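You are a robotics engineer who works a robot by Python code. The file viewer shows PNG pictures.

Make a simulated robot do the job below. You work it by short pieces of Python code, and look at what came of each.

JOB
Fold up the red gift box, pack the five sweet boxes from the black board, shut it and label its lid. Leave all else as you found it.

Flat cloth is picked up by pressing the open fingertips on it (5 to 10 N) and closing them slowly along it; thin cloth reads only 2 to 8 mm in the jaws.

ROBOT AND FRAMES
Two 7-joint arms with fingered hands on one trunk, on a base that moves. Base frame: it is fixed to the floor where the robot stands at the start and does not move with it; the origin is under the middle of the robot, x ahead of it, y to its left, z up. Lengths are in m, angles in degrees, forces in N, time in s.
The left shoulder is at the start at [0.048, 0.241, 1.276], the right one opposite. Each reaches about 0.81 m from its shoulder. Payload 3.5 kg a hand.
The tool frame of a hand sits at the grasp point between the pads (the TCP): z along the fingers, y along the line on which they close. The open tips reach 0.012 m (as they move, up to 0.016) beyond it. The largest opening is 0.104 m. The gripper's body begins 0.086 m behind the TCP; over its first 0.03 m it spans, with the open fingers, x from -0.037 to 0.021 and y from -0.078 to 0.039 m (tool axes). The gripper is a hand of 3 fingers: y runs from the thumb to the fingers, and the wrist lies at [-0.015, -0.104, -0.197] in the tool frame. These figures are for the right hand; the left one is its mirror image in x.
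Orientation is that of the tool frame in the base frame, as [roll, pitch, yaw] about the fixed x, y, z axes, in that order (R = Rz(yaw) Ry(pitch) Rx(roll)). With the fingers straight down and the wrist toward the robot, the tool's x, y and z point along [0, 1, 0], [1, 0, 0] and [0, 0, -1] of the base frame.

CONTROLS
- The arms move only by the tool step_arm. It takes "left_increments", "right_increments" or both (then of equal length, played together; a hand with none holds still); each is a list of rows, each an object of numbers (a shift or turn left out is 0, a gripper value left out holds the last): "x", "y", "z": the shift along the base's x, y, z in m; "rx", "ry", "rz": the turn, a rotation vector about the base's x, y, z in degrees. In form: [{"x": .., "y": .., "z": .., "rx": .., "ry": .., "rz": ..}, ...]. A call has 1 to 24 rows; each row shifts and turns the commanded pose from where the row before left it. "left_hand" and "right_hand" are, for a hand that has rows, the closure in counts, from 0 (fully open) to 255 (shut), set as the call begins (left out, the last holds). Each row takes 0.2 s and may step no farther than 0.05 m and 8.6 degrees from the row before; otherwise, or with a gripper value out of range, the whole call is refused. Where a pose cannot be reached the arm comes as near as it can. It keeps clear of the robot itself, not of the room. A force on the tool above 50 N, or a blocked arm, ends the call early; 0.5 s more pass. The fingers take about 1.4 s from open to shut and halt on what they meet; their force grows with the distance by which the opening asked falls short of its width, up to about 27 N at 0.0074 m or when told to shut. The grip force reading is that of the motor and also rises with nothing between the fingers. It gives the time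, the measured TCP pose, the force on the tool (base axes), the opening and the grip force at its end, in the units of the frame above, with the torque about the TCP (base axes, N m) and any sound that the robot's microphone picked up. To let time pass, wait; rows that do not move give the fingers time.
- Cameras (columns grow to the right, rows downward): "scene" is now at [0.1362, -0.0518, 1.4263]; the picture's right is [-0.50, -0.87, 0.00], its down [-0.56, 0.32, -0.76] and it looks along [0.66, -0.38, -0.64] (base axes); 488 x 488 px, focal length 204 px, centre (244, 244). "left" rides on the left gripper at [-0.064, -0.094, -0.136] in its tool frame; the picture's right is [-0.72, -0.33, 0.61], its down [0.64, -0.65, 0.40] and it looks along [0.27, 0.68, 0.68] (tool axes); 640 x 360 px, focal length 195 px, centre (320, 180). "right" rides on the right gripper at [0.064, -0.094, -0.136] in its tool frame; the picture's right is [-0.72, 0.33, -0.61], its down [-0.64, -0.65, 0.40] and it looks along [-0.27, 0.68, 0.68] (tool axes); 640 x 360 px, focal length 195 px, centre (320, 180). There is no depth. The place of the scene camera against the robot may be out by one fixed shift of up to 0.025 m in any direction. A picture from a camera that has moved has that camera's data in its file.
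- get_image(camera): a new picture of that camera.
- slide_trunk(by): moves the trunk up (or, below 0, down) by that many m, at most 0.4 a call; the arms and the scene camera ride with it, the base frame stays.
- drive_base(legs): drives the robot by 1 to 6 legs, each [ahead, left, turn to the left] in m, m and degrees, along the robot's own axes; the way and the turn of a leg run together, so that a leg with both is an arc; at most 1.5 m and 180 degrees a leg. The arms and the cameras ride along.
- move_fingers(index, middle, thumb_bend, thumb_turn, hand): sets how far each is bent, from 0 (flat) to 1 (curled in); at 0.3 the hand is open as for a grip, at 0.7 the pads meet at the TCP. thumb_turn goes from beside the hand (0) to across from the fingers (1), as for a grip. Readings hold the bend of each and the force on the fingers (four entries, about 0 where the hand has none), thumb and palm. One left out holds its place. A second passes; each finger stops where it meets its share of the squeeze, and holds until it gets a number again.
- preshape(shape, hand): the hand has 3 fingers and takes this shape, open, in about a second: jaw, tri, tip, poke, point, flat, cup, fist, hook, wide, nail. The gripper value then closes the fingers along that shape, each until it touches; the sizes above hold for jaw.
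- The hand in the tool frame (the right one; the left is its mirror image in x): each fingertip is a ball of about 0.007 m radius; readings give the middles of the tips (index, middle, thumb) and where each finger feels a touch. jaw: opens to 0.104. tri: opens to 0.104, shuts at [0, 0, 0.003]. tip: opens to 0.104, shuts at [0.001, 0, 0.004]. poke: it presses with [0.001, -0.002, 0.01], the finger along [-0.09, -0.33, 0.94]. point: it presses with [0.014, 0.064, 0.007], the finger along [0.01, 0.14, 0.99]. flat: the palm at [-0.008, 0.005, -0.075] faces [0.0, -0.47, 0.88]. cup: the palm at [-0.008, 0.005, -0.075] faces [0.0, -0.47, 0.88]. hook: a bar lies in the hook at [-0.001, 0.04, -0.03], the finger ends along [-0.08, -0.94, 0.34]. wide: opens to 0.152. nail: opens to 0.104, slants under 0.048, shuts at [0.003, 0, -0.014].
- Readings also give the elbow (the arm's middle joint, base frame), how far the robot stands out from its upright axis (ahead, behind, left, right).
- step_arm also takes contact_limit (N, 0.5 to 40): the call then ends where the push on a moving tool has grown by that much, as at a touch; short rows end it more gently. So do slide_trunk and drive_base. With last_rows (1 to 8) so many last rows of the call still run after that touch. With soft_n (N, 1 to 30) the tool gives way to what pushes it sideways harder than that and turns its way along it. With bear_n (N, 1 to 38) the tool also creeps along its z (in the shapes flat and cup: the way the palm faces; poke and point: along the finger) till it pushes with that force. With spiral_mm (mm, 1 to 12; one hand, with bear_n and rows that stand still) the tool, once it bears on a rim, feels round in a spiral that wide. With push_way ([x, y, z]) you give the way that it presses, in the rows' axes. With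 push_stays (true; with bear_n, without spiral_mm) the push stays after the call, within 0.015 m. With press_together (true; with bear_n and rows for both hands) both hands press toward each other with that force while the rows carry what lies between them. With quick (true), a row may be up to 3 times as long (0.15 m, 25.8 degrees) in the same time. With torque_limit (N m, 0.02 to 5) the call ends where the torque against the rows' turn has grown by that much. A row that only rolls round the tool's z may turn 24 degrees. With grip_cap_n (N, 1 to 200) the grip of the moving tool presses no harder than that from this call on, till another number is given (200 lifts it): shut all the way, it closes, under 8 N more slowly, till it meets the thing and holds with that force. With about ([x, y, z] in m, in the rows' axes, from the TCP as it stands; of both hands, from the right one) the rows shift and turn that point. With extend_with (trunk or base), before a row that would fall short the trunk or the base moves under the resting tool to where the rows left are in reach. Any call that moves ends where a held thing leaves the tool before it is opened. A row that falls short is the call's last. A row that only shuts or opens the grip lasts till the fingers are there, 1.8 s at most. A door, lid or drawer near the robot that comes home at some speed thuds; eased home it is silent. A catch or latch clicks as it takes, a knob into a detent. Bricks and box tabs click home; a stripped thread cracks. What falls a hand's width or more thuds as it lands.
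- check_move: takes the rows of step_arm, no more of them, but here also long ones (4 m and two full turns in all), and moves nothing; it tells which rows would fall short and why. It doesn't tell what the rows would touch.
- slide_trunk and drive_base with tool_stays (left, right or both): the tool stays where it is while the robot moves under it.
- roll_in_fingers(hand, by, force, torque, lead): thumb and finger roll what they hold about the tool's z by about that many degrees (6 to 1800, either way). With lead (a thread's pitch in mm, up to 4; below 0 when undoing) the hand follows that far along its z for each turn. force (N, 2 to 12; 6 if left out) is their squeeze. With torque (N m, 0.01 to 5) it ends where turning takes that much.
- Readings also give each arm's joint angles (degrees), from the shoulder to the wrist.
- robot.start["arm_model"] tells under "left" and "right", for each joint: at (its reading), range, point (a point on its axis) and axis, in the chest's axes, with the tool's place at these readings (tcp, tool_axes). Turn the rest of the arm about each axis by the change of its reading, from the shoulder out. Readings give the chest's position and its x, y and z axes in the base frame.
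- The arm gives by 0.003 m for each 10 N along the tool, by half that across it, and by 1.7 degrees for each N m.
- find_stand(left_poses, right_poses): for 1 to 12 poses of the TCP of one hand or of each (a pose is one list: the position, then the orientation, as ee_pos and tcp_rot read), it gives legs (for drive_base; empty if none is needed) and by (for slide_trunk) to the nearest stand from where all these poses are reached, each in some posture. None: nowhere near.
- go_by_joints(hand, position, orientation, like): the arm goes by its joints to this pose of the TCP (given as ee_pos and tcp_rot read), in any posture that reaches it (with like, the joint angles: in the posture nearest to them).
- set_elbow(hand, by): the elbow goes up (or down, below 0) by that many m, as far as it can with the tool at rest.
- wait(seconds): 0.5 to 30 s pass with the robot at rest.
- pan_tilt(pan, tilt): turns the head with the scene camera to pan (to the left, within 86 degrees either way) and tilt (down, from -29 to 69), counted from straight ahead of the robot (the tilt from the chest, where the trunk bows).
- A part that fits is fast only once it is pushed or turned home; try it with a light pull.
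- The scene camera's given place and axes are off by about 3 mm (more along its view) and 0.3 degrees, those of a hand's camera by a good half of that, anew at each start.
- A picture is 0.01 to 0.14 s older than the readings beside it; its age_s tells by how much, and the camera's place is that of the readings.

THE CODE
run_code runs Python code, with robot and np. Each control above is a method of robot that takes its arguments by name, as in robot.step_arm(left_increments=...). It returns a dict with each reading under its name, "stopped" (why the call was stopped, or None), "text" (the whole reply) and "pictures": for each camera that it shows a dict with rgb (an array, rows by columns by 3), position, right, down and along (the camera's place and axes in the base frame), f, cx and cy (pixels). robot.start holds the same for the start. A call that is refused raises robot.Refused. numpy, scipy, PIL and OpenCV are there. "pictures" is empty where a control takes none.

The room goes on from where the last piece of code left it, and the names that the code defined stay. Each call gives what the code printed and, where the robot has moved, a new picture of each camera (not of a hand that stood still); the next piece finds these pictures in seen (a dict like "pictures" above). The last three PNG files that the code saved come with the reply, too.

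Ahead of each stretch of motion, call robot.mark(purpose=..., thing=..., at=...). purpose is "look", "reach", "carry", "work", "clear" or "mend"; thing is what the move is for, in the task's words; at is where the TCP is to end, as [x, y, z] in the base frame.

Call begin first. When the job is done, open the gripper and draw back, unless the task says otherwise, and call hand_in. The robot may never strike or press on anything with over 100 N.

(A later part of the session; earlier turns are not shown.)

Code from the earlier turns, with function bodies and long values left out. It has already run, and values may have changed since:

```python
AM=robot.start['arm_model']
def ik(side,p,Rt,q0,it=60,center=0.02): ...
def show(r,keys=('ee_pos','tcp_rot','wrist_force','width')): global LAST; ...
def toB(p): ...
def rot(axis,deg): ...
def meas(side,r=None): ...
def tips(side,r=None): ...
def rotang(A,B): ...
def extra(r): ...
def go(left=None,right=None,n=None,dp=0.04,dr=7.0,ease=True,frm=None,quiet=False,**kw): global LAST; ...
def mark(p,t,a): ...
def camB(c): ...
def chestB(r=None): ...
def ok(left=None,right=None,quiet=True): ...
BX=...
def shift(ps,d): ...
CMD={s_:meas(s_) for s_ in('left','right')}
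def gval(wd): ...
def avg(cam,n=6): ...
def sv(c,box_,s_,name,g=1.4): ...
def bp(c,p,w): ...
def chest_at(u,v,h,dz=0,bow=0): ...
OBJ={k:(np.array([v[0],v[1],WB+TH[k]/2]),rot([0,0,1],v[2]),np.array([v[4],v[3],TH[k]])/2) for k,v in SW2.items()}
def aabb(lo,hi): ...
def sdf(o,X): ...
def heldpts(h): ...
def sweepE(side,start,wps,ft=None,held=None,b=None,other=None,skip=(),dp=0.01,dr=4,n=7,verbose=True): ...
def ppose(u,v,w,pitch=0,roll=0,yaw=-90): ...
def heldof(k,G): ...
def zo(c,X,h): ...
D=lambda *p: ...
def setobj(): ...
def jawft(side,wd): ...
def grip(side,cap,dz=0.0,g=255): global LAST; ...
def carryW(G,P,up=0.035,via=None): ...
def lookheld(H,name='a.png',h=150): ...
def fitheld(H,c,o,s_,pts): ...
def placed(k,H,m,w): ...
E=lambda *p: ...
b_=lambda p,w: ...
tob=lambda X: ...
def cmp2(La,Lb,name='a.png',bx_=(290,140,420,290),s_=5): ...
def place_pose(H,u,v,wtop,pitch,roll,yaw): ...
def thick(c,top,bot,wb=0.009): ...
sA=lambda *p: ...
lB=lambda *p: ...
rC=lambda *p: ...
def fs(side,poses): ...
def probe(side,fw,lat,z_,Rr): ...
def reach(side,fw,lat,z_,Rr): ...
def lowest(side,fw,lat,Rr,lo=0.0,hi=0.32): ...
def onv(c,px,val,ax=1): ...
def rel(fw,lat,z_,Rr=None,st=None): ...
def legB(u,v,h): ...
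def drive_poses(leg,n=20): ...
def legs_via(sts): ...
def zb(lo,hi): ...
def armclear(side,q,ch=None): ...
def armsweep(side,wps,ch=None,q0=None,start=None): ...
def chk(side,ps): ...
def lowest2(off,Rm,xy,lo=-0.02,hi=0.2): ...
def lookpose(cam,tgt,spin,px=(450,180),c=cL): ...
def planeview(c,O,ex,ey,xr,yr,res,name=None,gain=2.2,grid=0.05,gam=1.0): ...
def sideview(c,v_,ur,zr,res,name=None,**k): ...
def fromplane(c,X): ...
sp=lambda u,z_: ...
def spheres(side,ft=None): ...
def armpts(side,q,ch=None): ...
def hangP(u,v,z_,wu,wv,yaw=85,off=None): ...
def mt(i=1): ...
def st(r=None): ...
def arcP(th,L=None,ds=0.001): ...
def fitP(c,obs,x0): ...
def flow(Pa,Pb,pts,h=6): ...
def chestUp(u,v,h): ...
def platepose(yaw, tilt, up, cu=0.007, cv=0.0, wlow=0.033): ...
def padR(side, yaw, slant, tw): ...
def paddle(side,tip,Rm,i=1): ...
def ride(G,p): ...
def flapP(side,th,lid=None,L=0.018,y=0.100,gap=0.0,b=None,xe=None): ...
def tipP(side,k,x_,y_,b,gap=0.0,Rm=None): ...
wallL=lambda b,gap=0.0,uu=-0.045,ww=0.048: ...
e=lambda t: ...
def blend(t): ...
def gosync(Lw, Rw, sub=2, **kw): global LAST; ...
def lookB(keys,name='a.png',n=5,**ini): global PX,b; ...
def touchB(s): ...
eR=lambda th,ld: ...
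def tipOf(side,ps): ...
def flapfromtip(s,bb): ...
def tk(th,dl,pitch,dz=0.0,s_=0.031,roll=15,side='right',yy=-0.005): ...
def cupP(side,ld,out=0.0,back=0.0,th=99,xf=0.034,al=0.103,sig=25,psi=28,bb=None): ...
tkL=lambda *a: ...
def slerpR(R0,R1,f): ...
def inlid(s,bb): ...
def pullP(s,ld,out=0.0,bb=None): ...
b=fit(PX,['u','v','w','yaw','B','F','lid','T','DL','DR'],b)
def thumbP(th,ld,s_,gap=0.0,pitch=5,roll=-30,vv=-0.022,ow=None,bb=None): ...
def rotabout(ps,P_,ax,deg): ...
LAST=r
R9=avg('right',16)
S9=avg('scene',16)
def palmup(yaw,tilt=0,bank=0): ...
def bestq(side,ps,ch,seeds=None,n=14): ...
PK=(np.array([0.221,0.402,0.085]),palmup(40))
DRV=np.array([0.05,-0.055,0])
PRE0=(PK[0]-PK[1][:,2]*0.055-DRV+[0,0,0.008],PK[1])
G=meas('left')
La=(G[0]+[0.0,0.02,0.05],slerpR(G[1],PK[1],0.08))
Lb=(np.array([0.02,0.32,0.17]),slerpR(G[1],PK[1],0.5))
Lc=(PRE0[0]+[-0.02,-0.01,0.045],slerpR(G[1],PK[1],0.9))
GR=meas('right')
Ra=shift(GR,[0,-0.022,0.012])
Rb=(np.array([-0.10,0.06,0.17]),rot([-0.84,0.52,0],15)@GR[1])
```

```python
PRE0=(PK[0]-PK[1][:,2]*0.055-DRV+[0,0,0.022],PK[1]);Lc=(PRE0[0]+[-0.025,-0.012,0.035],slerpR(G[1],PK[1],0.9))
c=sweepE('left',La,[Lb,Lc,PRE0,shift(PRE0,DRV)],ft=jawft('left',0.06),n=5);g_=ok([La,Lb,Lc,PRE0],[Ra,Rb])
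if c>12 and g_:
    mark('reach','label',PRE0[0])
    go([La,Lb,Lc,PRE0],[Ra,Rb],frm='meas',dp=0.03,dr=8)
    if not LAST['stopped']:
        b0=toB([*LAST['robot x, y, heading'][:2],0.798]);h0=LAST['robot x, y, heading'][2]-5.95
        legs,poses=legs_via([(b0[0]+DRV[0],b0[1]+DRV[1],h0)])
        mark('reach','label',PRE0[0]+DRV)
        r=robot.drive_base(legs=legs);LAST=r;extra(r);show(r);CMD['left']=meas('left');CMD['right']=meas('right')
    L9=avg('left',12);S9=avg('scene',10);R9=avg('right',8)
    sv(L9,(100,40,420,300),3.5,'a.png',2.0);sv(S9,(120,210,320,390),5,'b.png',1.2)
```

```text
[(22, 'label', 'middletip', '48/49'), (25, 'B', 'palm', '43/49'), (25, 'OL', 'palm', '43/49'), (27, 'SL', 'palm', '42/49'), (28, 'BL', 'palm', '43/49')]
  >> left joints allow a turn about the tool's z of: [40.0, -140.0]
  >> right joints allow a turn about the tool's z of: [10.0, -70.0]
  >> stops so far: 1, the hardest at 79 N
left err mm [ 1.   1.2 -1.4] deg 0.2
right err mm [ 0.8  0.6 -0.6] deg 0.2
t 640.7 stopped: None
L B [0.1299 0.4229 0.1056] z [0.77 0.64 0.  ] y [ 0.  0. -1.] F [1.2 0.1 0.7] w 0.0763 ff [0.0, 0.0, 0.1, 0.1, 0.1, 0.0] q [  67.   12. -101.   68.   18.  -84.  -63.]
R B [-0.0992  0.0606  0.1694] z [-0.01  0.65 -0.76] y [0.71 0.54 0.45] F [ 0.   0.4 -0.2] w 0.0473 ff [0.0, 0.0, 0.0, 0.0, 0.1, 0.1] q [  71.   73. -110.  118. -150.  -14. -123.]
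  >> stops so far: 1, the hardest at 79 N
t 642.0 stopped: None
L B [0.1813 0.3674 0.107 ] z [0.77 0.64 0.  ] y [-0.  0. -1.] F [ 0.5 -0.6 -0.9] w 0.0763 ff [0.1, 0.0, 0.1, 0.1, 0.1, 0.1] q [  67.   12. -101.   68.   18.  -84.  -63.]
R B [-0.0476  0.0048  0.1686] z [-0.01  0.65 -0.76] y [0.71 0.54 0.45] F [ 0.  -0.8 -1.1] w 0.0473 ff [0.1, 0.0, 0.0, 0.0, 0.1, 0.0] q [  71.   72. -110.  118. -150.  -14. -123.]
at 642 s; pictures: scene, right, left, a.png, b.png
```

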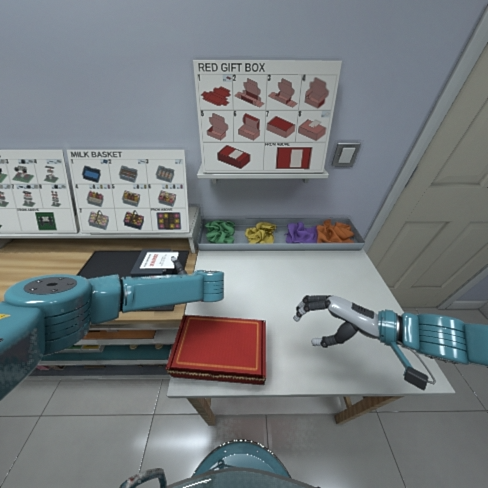

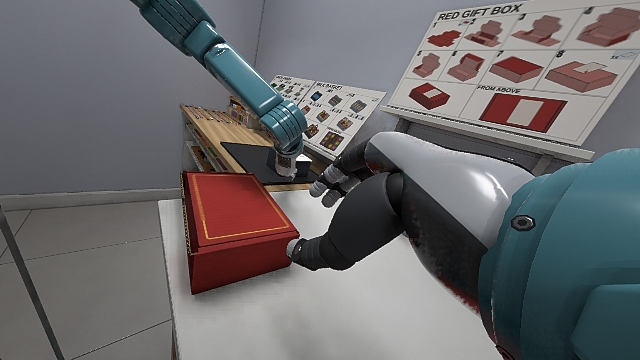

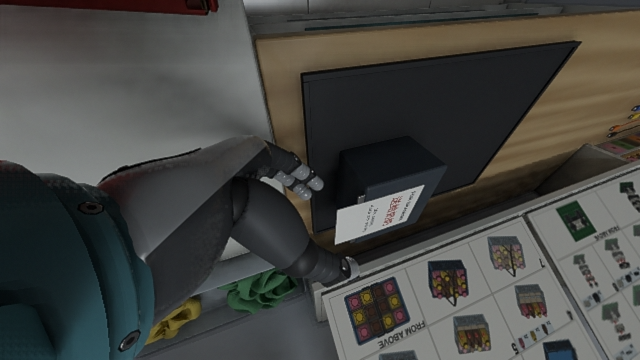

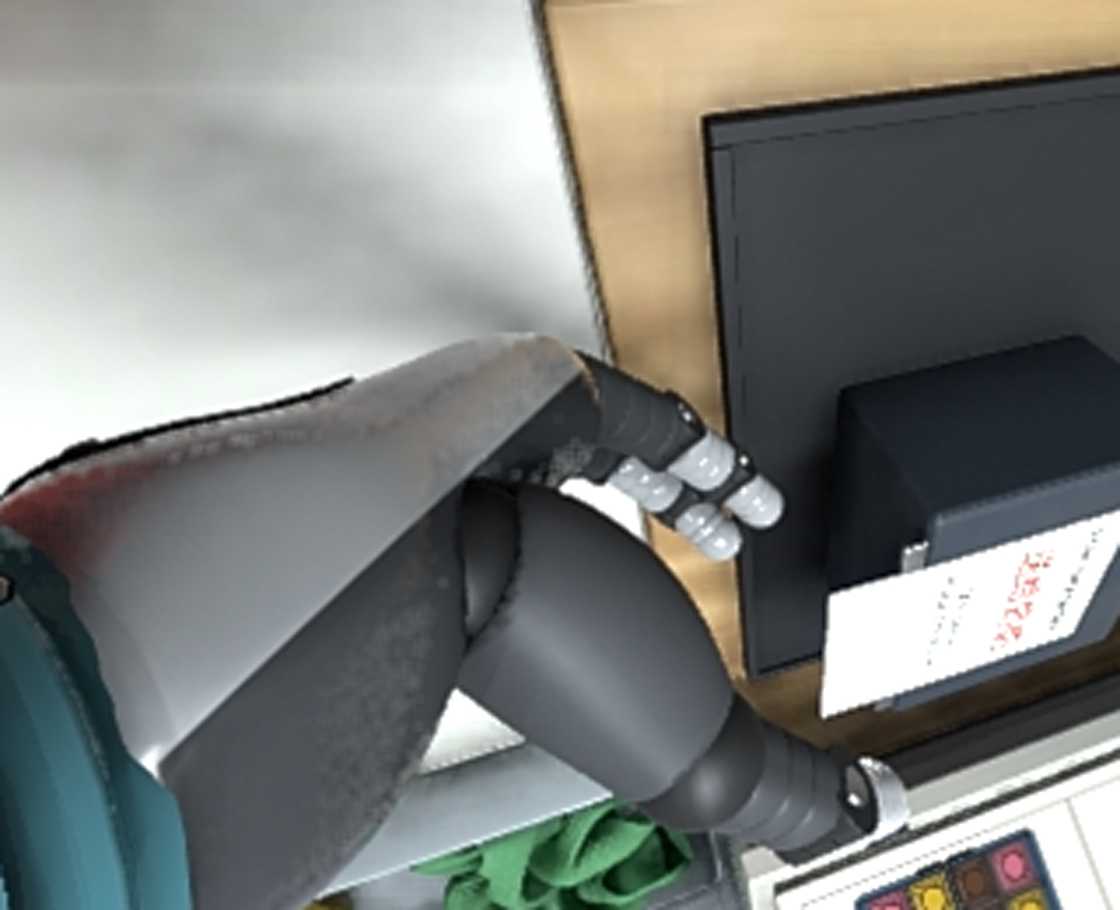

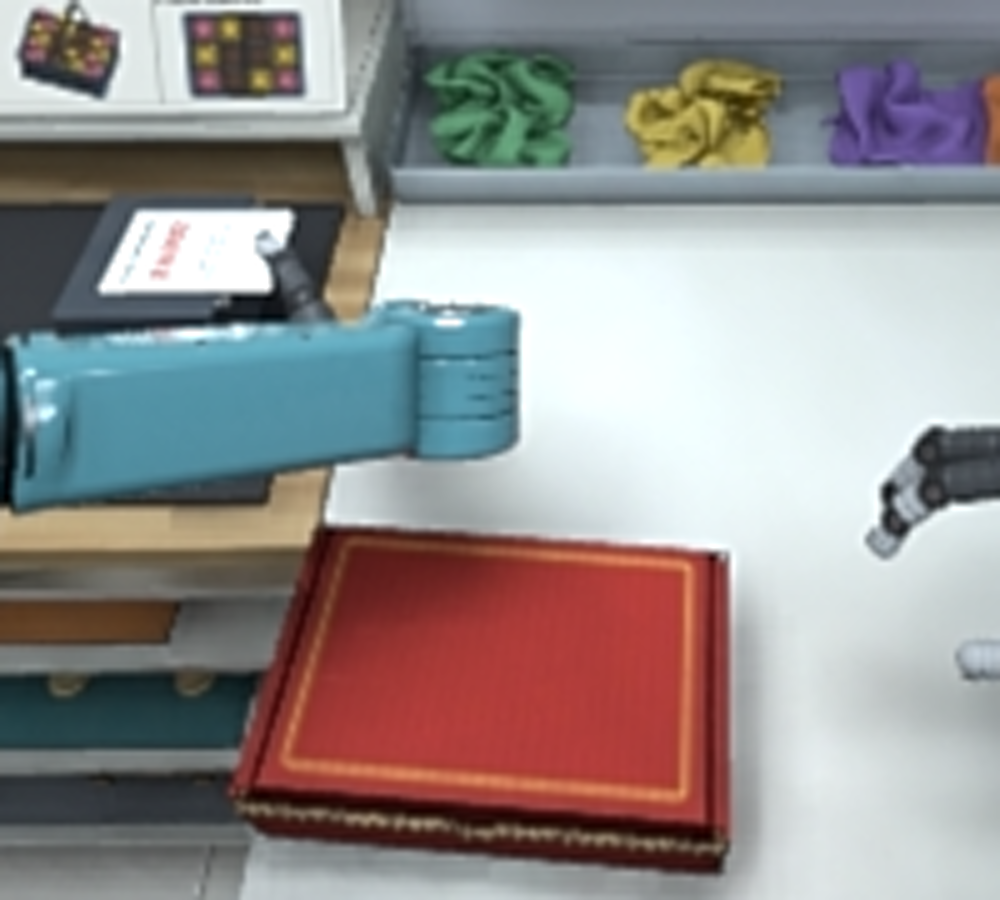

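```python
sv(L9,(325,130,455,255),8,'a.png',2.0);sv(S9,(128,242,190,282),16,'b.png',1.1);sv(R9,(170,160,310,300),7,'c.png',1.8)
```

```text
at 642 s; pictures: a.png, b.png, c.png
```

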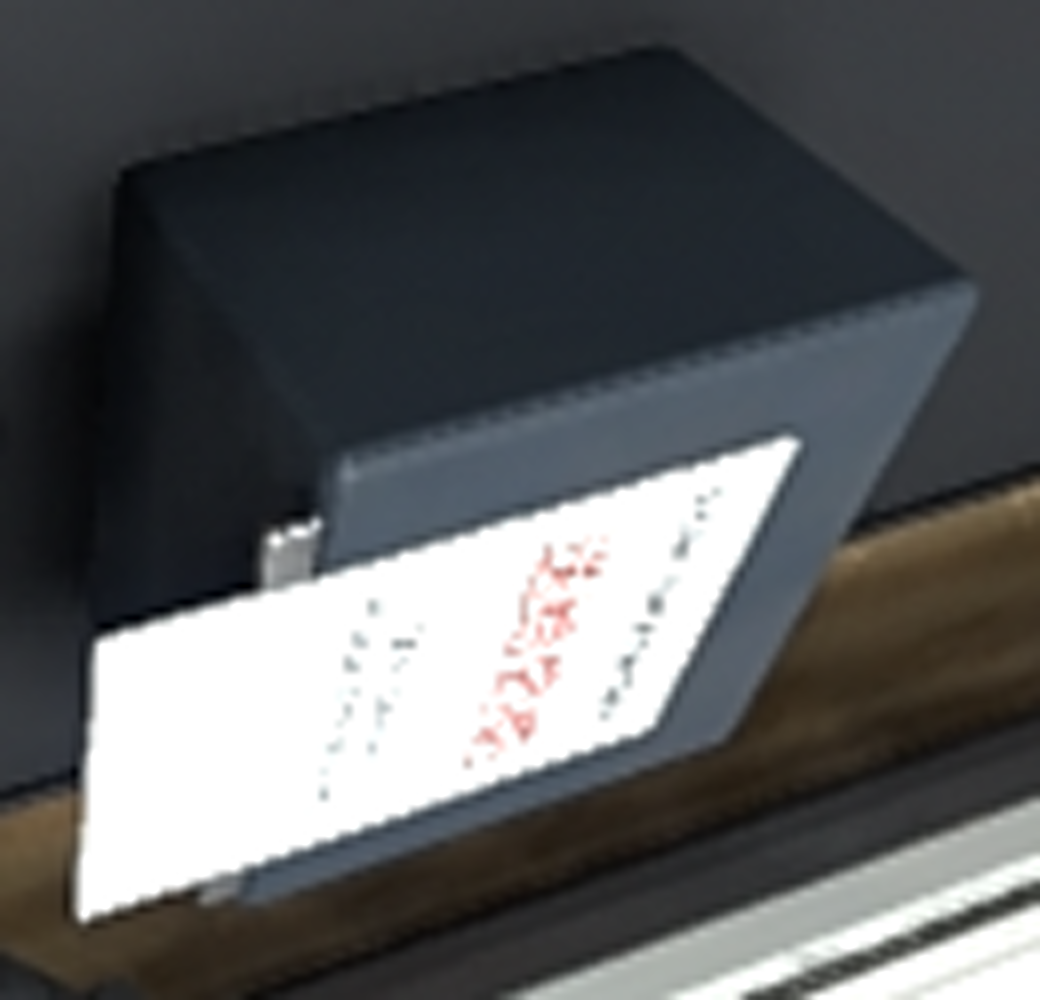

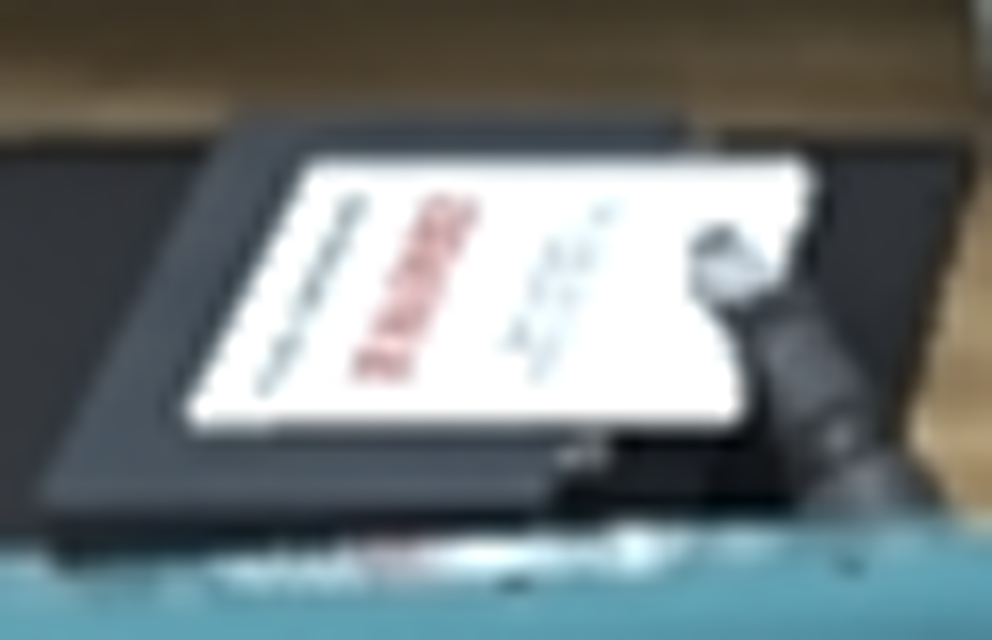

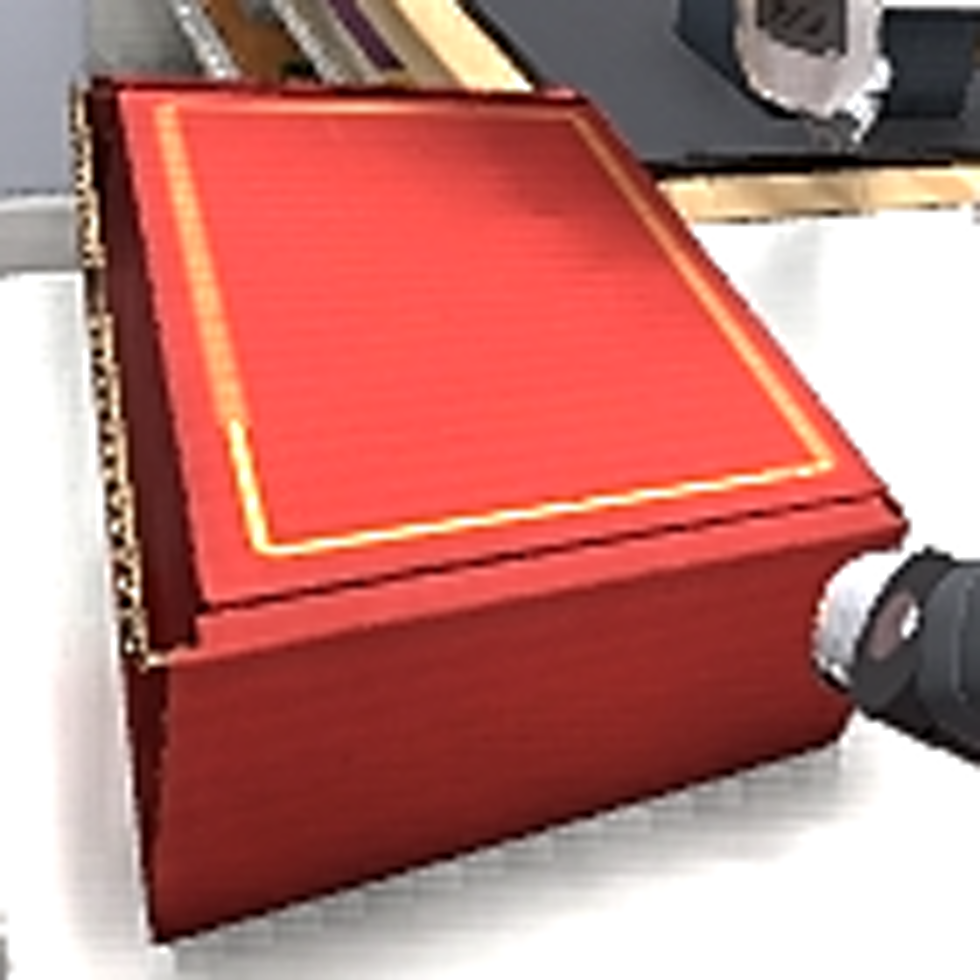

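```python
def pxz(o,s_,p): return (o[0]+p[0]/s_-0.5,o[1]+p[1]/s_-0.5)
def triB(obs):
    A=np.zeros((3,3));bb=np.zeros(3);rs=[]
    for c,p in obs:
        cb=camB(c);d=cb['along']+cb['right']*(p[0]-cb['cx'])/cb['f']+cb['down']*(p[1]-cb['cy'])/cb['f'];d/=np.linalg.norm(d);M=np.eye(3)-np.outer(d,d);A+=M;bb+=M@cb['position'];rs.append((cb['position'],d))
    X=np.linalg.solve(A,bb);return X.round(4),[round(float(np.linalg.norm(np.cross(X-p,d))),4) for p,d in rs]
Lc_=[(97,641),(797,437),(652,729),(82,920)];Sc_=[(736,422),(190,420),(316,162),(810,163)]
for l_,s_ in zip(Lc_,Sc_): print(triB([(L9,pxz((325,130),8,l_)),(S9,pxz((128,242),16,s_))]),[bp(L9,pxz((325,130),8,l_),w_)[:2].round(4).tolist() for w_ in(0.080,0.085,0.090)])
print('block bottom',[bp(L9,pxz((325,130),8,p),0.009).round(4) for p in[(120,174),(665,43)]])
for w_ in(0.078,0.082,0.086): print('block top',w_,[bp(L9,pxz((325,130),8,p),w_).round(4) for p in[(338,450),(975,280),(262,535),(318,520)]])
GR_=[(265,550),(828,465),(577,116),(166,106)];GS_=[(686,797),(690,565),(347,542),(286,765)]
for r_,s_ in zip(GR_,GS_): print(triB([(R9,pxz((170,160),7,r_)),(S9,pxz((120,210),5,s_))]),bp(S9,pxz((120,210),5,s_),0.071).round(4),bp(R9,pxz((170,160),7,r_),0.071).round(4))
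```

```text
(array([0.2031, 0.3912, 0.0894]), [0.0019, 0.0019]) [[0.2158, 0.3938], [0.2086, 0.3913], [0.2013, 0.3888]]
(array([0.215 , 0.5179, 0.0792]), [0.0018, 0.0018]) [[0.216, 0.5165], [0.2088, 0.5091], [0.2016, 0.5016]]
(array([0.2931, 0.5161, 0.0819]), [0.0019, 0.0019]) [[0.2985, 0.5176], [0.288, 0.5102], [0.2774, 0.5027]]
(array([0.2852, 0.3946, 0.0871]), [0.0027, 0.0027]) [[0.2981, 0.3953], [0.2876, 0.3927], [0.277, 0.3902]]
block bottom [array([0.1898, 0.4264, 0.009 ]), array([0.1871, 0.5346, 0.009 ])]
block top 0.078 [array([0.1909, 0.4294, 0.078 ]), array([0.1918, 0.5413, 0.078 ]), array([0.2049, 0.4196, 0.078 ]), array([0.2051, 0.4287, 0.078 ])]
block top 0.082 [array([0.186 , 0.4264, 0.082 ]), array([0.1868, 0.5347, 0.082 ]), array([0.1996, 0.4169, 0.082 ]), array([0.1998, 0.4256, 0.082 ])]
block top 0.086 [array([0.1811, 0.4233, 0.086 ]), array([0.1819, 0.5281, 0.086 ]), array([0.1942, 0.4141, 0.086 ]), array([0.1944, 0.4226, 0.086 ])]
(array([-0.1018,  0.1188,  0.068 ]), [0.0009, 0.0009]) [-0.1017  0.1189  0.071 ] [-0.1037  0.115   0.071 ]
(array([0.0156, 0.1114, 0.0664]), [0.0018, 0.0018]) [0.0152 0.1112 0.071 ] [0.0092 0.106  0.071 ]
(array([0.0314, 0.3101, 0.0653]), [0.0006, 0.0006]) [0.0291 0.3084 0.071 ] [0.0249 0.2974 0.071 ]
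(array([-0.0869,  0.3163,  0.0668]), [0.0005, 0.0005]) [-0.0877  0.315   0.071 ] [-0.089   0.3067  0.071 ]
at 642 s; pictures: none, as the robot has not moved
```

```python
OBJ['block']=aabb([0.187,0.426,0.009],[0.308,0.535,0.082]);OBJ['bar']=aabb([0.199,0.4165,0.078],[0.299,0.426,0.0835]);OBJ['label']=aabb([0.209,0.3915,0.084],[0.289,0.511,0.085])
BX.update(u=-0.0405,v=0.2135,yaw=-4.0,B=85.6,F=85,lid=94.4,T=84)
PK=(np.array([0.235,0.4015,0.0853]),palmup(44));PA=(PK[0]-PK[1][:,2]*0.028,PK[1])
c=sweepE('left',CMD['left'],[PA,PK],ft=jawft('left',0.03),n=5);sweepE('left',PK,[],ft=jawft('left',0.001),n=4);sweepE('left',CMD['left'],[PA],ft=jawft('left',0.06),n=3);g_=ok([PA,PK],None);print(g_)
if c>=3 and g_:
    mark('reach','label',PK[0])
    go([PA,PK],None,left_hand=gval(0.028),n=8)
    print(tips('left').round(4));L9=avg('left',10);sv(L9,(260,130,460,300),5,'a.png',1.6)
```

```text
[(9, 'bar', 'indextip', '9/9'), (10, 'block', 'indextip', '9/9'), (10, 'label', 'indextip', '4/9'), (23, 'board', 'middle1', '9/9'), (28, 'shelf', 'middle1', '7/9')]
[(-1, 'label', 'indextip', '1/1'), (1, 'bar', 'indextip', '1/1'), (10, 'block', 'indextip', '1/1'), (32, 'shelf', 'index0', '1/1')]
[(19, 'shelf', 'middle1', '6/6'), (20, 'table', 'middle1', '6/6'), (20, 'table2', 'middle1', '6/6')]
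True
  >> left joints allow a turn about the tool's z of: [0.0, -110.0]
  >> stops so far: 1, the hardest at 79 N
left err mm [-0.1 -0.3 -0.3] deg 0.6
t 644.0 stopped: None
L B [0.2349 0.4012 0.085 ] z [0.71 0.7  0.  ] y [ 0. -0. -1.] F [-0.2 -0.6  0.3] w 0.0267 ff [0.0, 0.1, 0.0, 0.1, 0.1, 0.0] q [ 65.   2. -98.  36.  20. -68. -70.]
R B [-0.0477  0.0051  0.1689] z [-0.01  0.65 -0.76] y [0.71 0.54 0.45] F [ 1.3 -0.1  0. ] w 0.0473 ff [0.1, 0.0, 0.0, 0.1, 0.1, 0.0] q [  71.   73. -110.  118. -150.  -14. -123.]
[[0.2337 0.408  0.0641]
 [0.2453 0.3965 0.0639]
 [0.2365 0.4026 0.1057]]
at 644 s; pictures: scene, left, a.png
```

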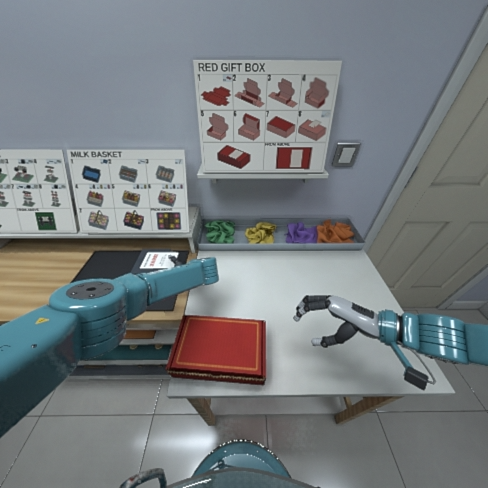

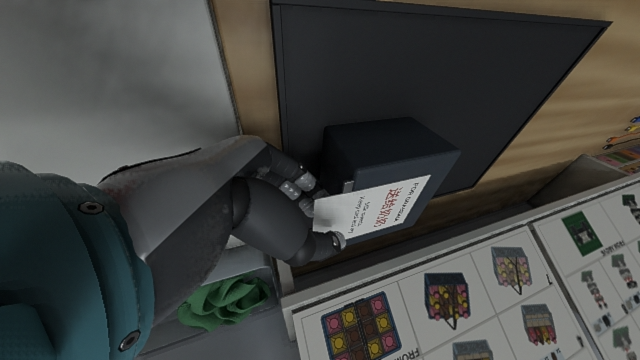

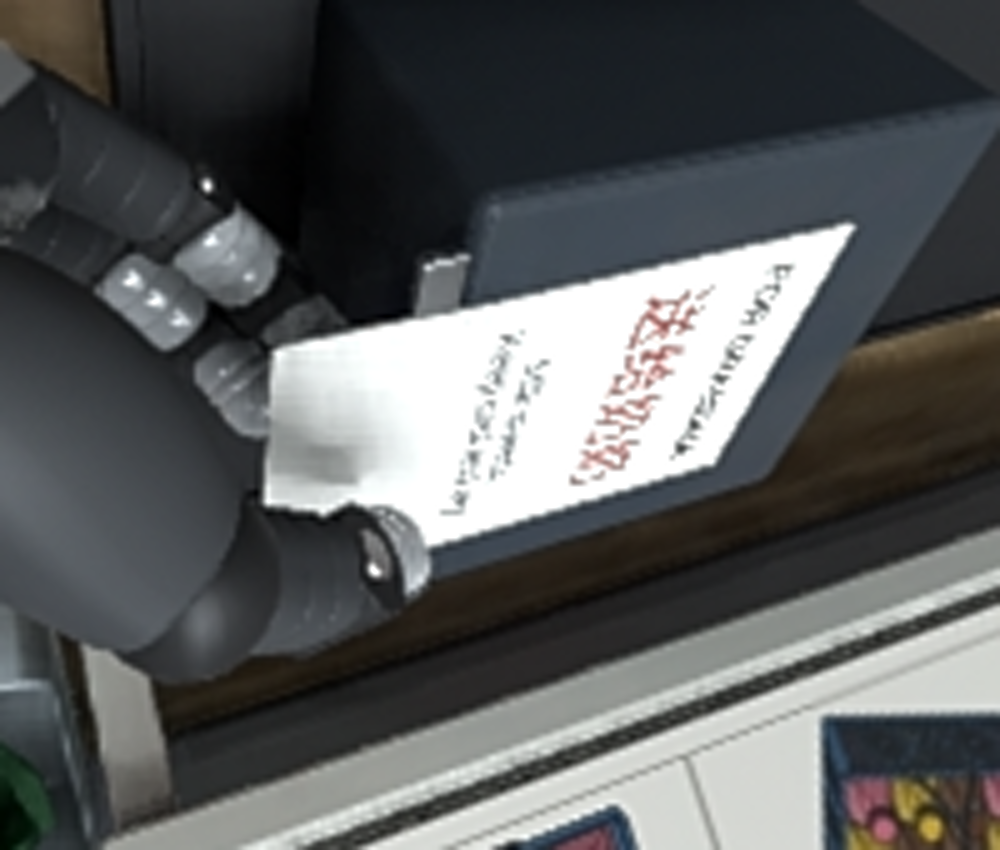

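```python
print(CMD)
print(OBJ.keys() if hasattr(OBJ,'keys') else OBJ)
cl=avg('left',4); cs=avg('scene',4); cr=avg('right',4)
from PIL import Image
Image.fromarray(np.clip(cl['rgb'],0,255).astype(np.uint8)).resize((1280,720),Image.LANCZOS).save('a.png')
Image.fromarray(np.clip(cs['rgb'],0,255).astype(np.uint8)).resize((976,976),Image.LANCZOS).save('b.png')
Image.fromarray(np.clip(cr['rgb'],0,255).astype(np.uint8)).resize((1280,720),Image.LANCZOS).save('c.png')
```

```text
{'left': (array([0.235 , 0.4015, 0.0853]), array([[ 0.6947,  0.    ,  0.7193],
       [-0.7193,  0.    ,  0.6947],
       [ 0.    , -1.    ,  0.    ]])), 'right': (array([-0.0476,  0.0048,  0.1686]), array([[-0.7007,  0.7134, -0.0078],
       [ 0.5386,  0.5361,  0.65  ],
       [ 0.4679,  0.4512, -0.7599]]))}
dict_keys(['block', 'label', 'shelf', 'board', 'ledge', 'ledgeside', 'poster', 'rim', 'rimB', 'side', 'sh1', 'sh2', 'sh3', 'sh4', 'gtray', 'leg', 'railU', 'railL', 'tshelf', 'floor', 'table2', 'bar'])
at 644 s; pictures: a.png, b.png, c.png
```

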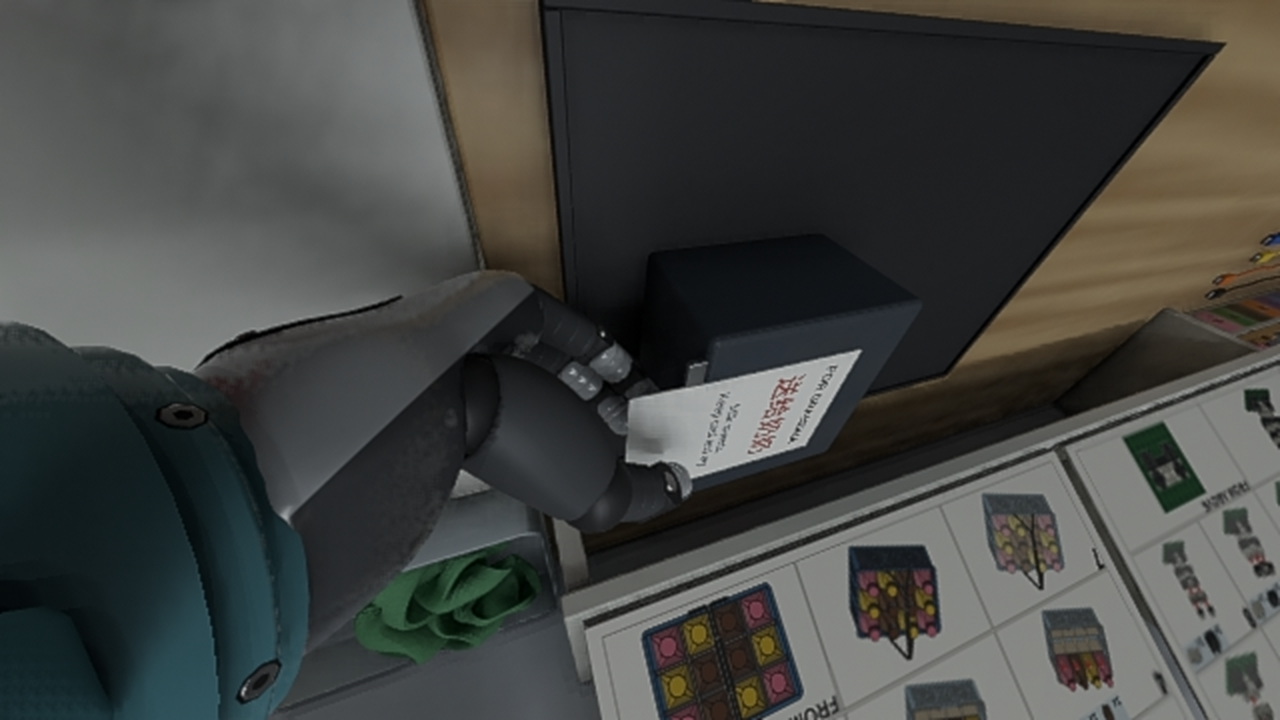

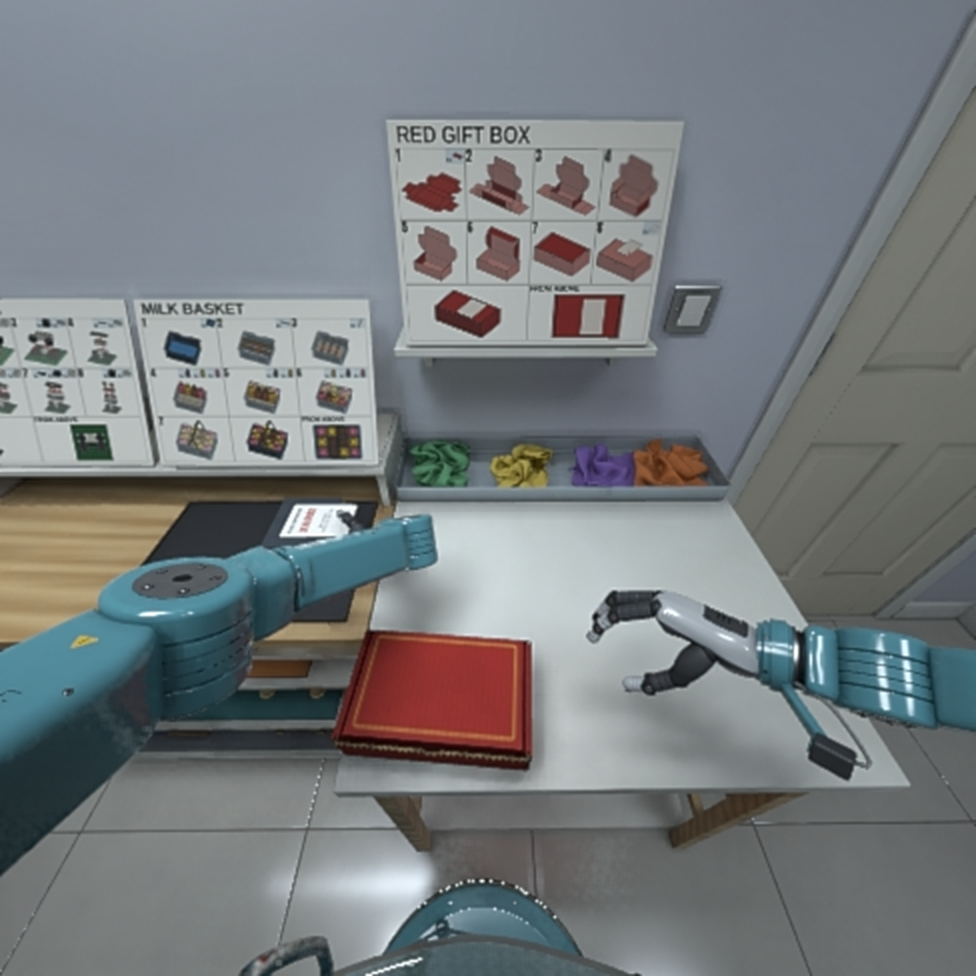

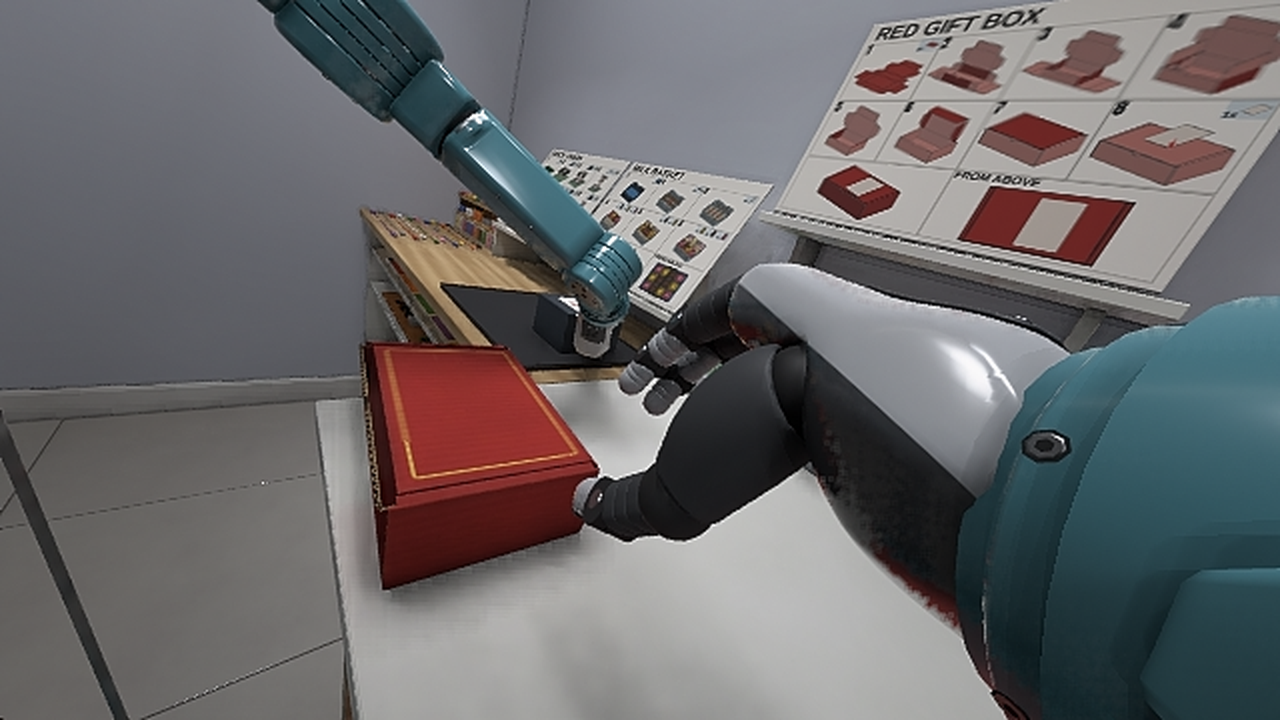

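```python
print(OBJ['label'],OBJ['block'],OBJ['bar'])
sv(cl,(260,130,460,280),6,'a.png',1.6)
```

```text
(array([0.249 , 0.4513, 0.0845]), array([[1., 0., 0.],
       [0., 1., 0.],
       [0., 0., 1.]]), array([0.04  , 0.0597, 0.0005])) (array([0.2475, 0.4805, 0.0455]), array([[1., 0., 0.],
       [0., 1., 0.],
       [0., 0., 1.]]), array([0.0605, 0.0545, 0.0365])) (array([0.249 , 0.4213, 0.0808]), array([[1., 0., 0.],
       [0., 1., 0.],
       [0., 0., 1.]]), array([0.05  , 0.0048, 0.0028]))
at 644 s; pictures: a.png
```

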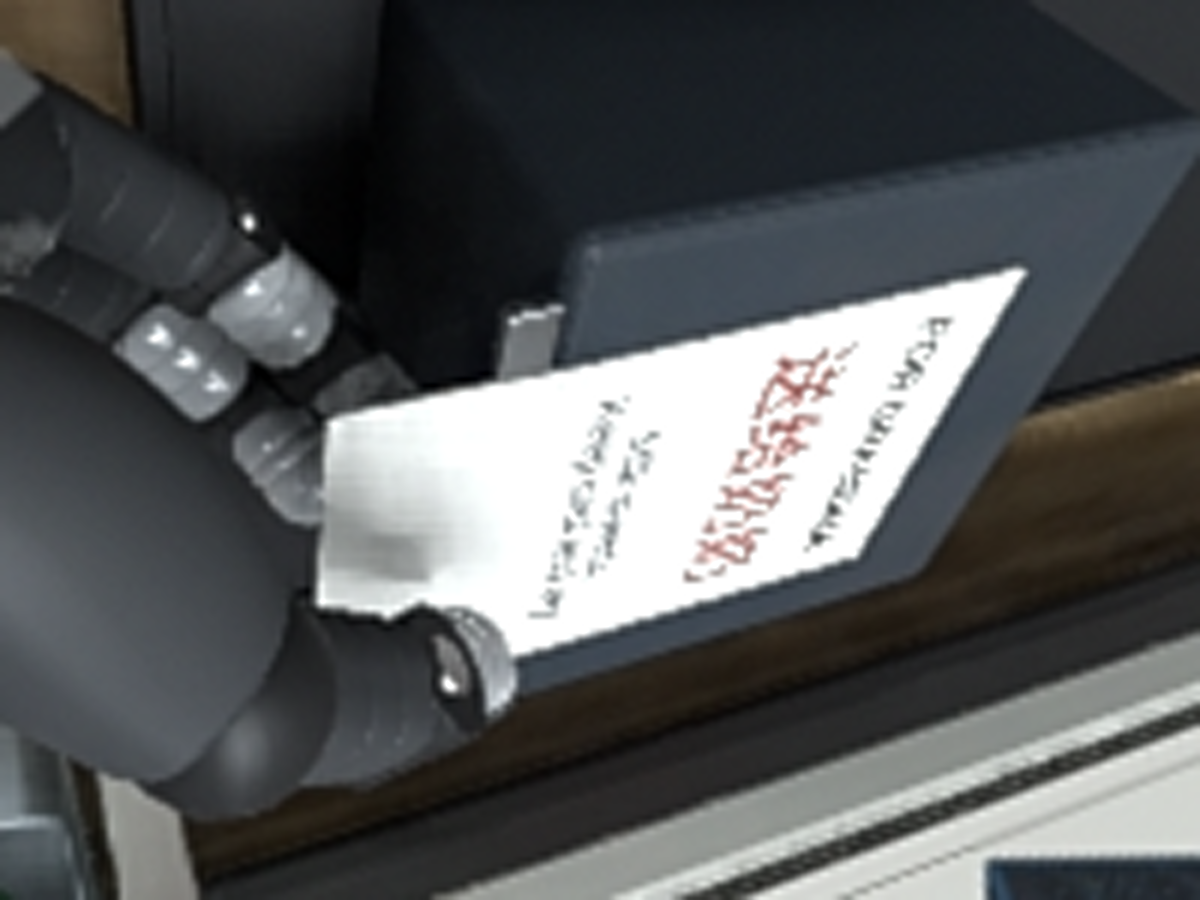

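```python
mark('reach','label',CMD['left'][0])
r=grip('left',15); show(r)
print(tips('left'), touchB('left'), r.get('left_grip_force'), [k for k in r if k.startswith('left')])
cl=avg('left',4); sv(cl,(260,130,460,280),6,'a.png',1.3)
```

```text
>> left joints allow a turn about the tool's z of: [0.0, -110.0]
  >> stops so far: 1, the hardest at 79 N
t 645.6 stopped: None
L B [0.2348 0.4015 0.0846] z [0.72 0.7  0.  ] y [ 0. -0. -1.] F [ 1.1 -0.3  0.5] w 0.0001 ff [6.0, 1.2, 0.1, 0.0, 6.4, 0.0] q [ 65.   2. -98.  36.  20. -68. -70.]
R B [-0.0476  0.0053  0.1689] z [-0.01  0.65 -0.76] y [0.71 0.54 0.45] F [-0.3 -0.2 -0.3] w 0.0473 ff [0.0, 0.0, 0.0, 0.0, 0.1, 0.1] q [  71.   73. -110.  118. -150.  -14. -123.]
[[0.2332 0.4084 0.0812]
 [0.2442 0.3956 0.078 ]
 [0.2362 0.4036 0.0912]] [array([0.2348, 0.4097, 0.0846]), array([0.2447, 0.3949, 0.0843]), array([0.2365, 0.4041, 0.0855])] None ['left_ee_pos', 'left_tcp_rot', 'left_wrist_force', 'left_mean force', 'left_wrist_torque', 'left_width', 'left_finger_force', 'left_shape', 'left_bend', 'left_finger forces', 'left_fingertips', 'left_touch', 'left_joint angles', 'left_elbow', "left joints allow a turn about the tool's z of"]
at 646 s; pictures: scene, left, a.png
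```

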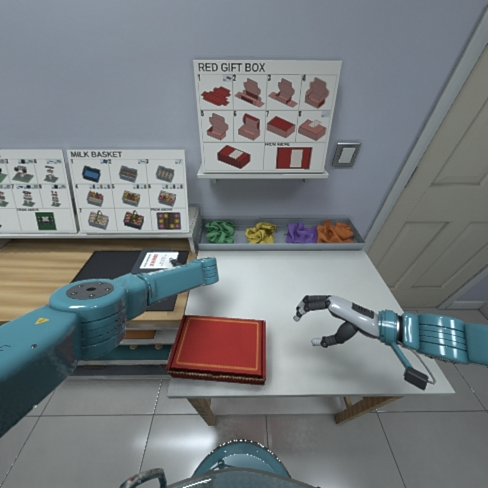

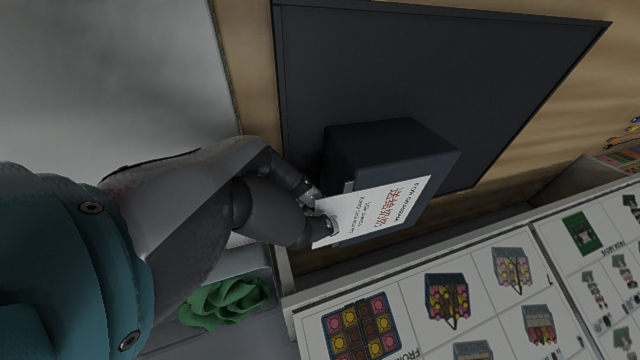

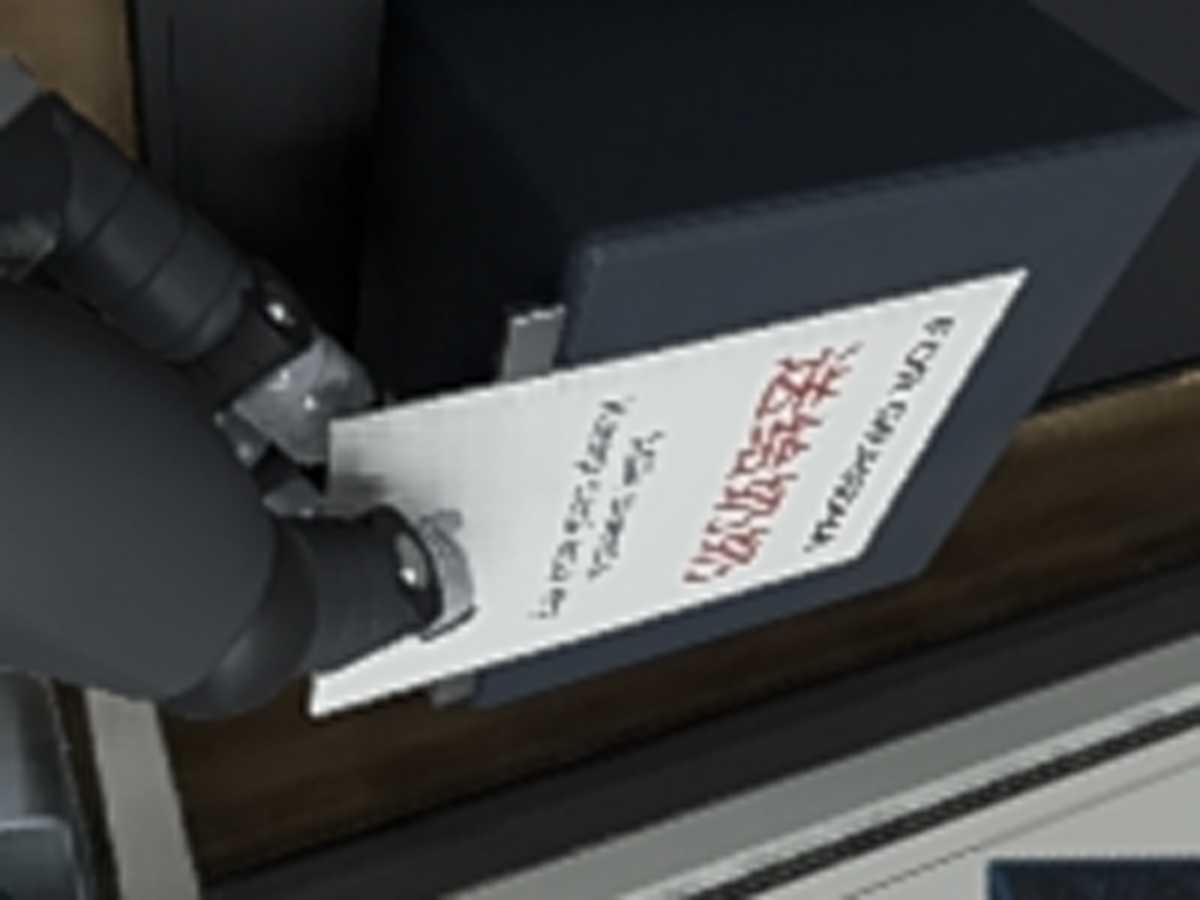

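```python
G0=meas('left'); cl0=cl
P1=shift(G0,[0,-0.010,0.010])
mark('work','label',P1[0])
r=go(left=[P1],n=5,frm='meas',contact_limit=5)
print(r['left_wrist_torque'],touchB('left'))
cl=avg('left',4); sv(cl,(260,130,460,280),6,'a.png',1.3)
cr=avg('right',4); sv(cr,(240,110,360,200),8,'b.png',1.3)
```

```text
>> left joints allow a turn about the tool's z of: [0.0, -120.0]
  >> stops so far: 1, the hardest at 79 N
left err mm [0.2 0.9 0.9] deg 0.2
t 646.9 stopped: None
L B [0.235  0.3924 0.0955] z [0.71 0.7  0.  ] y [ 0.  0. -1.] F [ 0.1 -0.1 -0.2] w 0.0001 ff [9.2, 2.6, 0.0, 0.1, 11.7, 0.0] q [ 66.   2. -98.  38.  20. -70. -70.]
R B [-0.0478  0.0052  0.1689] z [-0.01  0.65 -0.76] y [0.71 0.54 0.45] F [-0.  -0.2  0.7] w 0.0473 ff [0.0, 0.0, 0.0, 0.0, 0.0, 0.1] q [  71.   72. -110.  118. -150.  -14. -123.]
[0.0, 0.01, -0.02] [array([0.2335, 0.3989, 0.0981]), array([0.2453, 0.3852, 0.0954]), array([0.2377, 0.3939, 0.0991])]
at 647 s; pictures: scene, left, a.png, b.png
```

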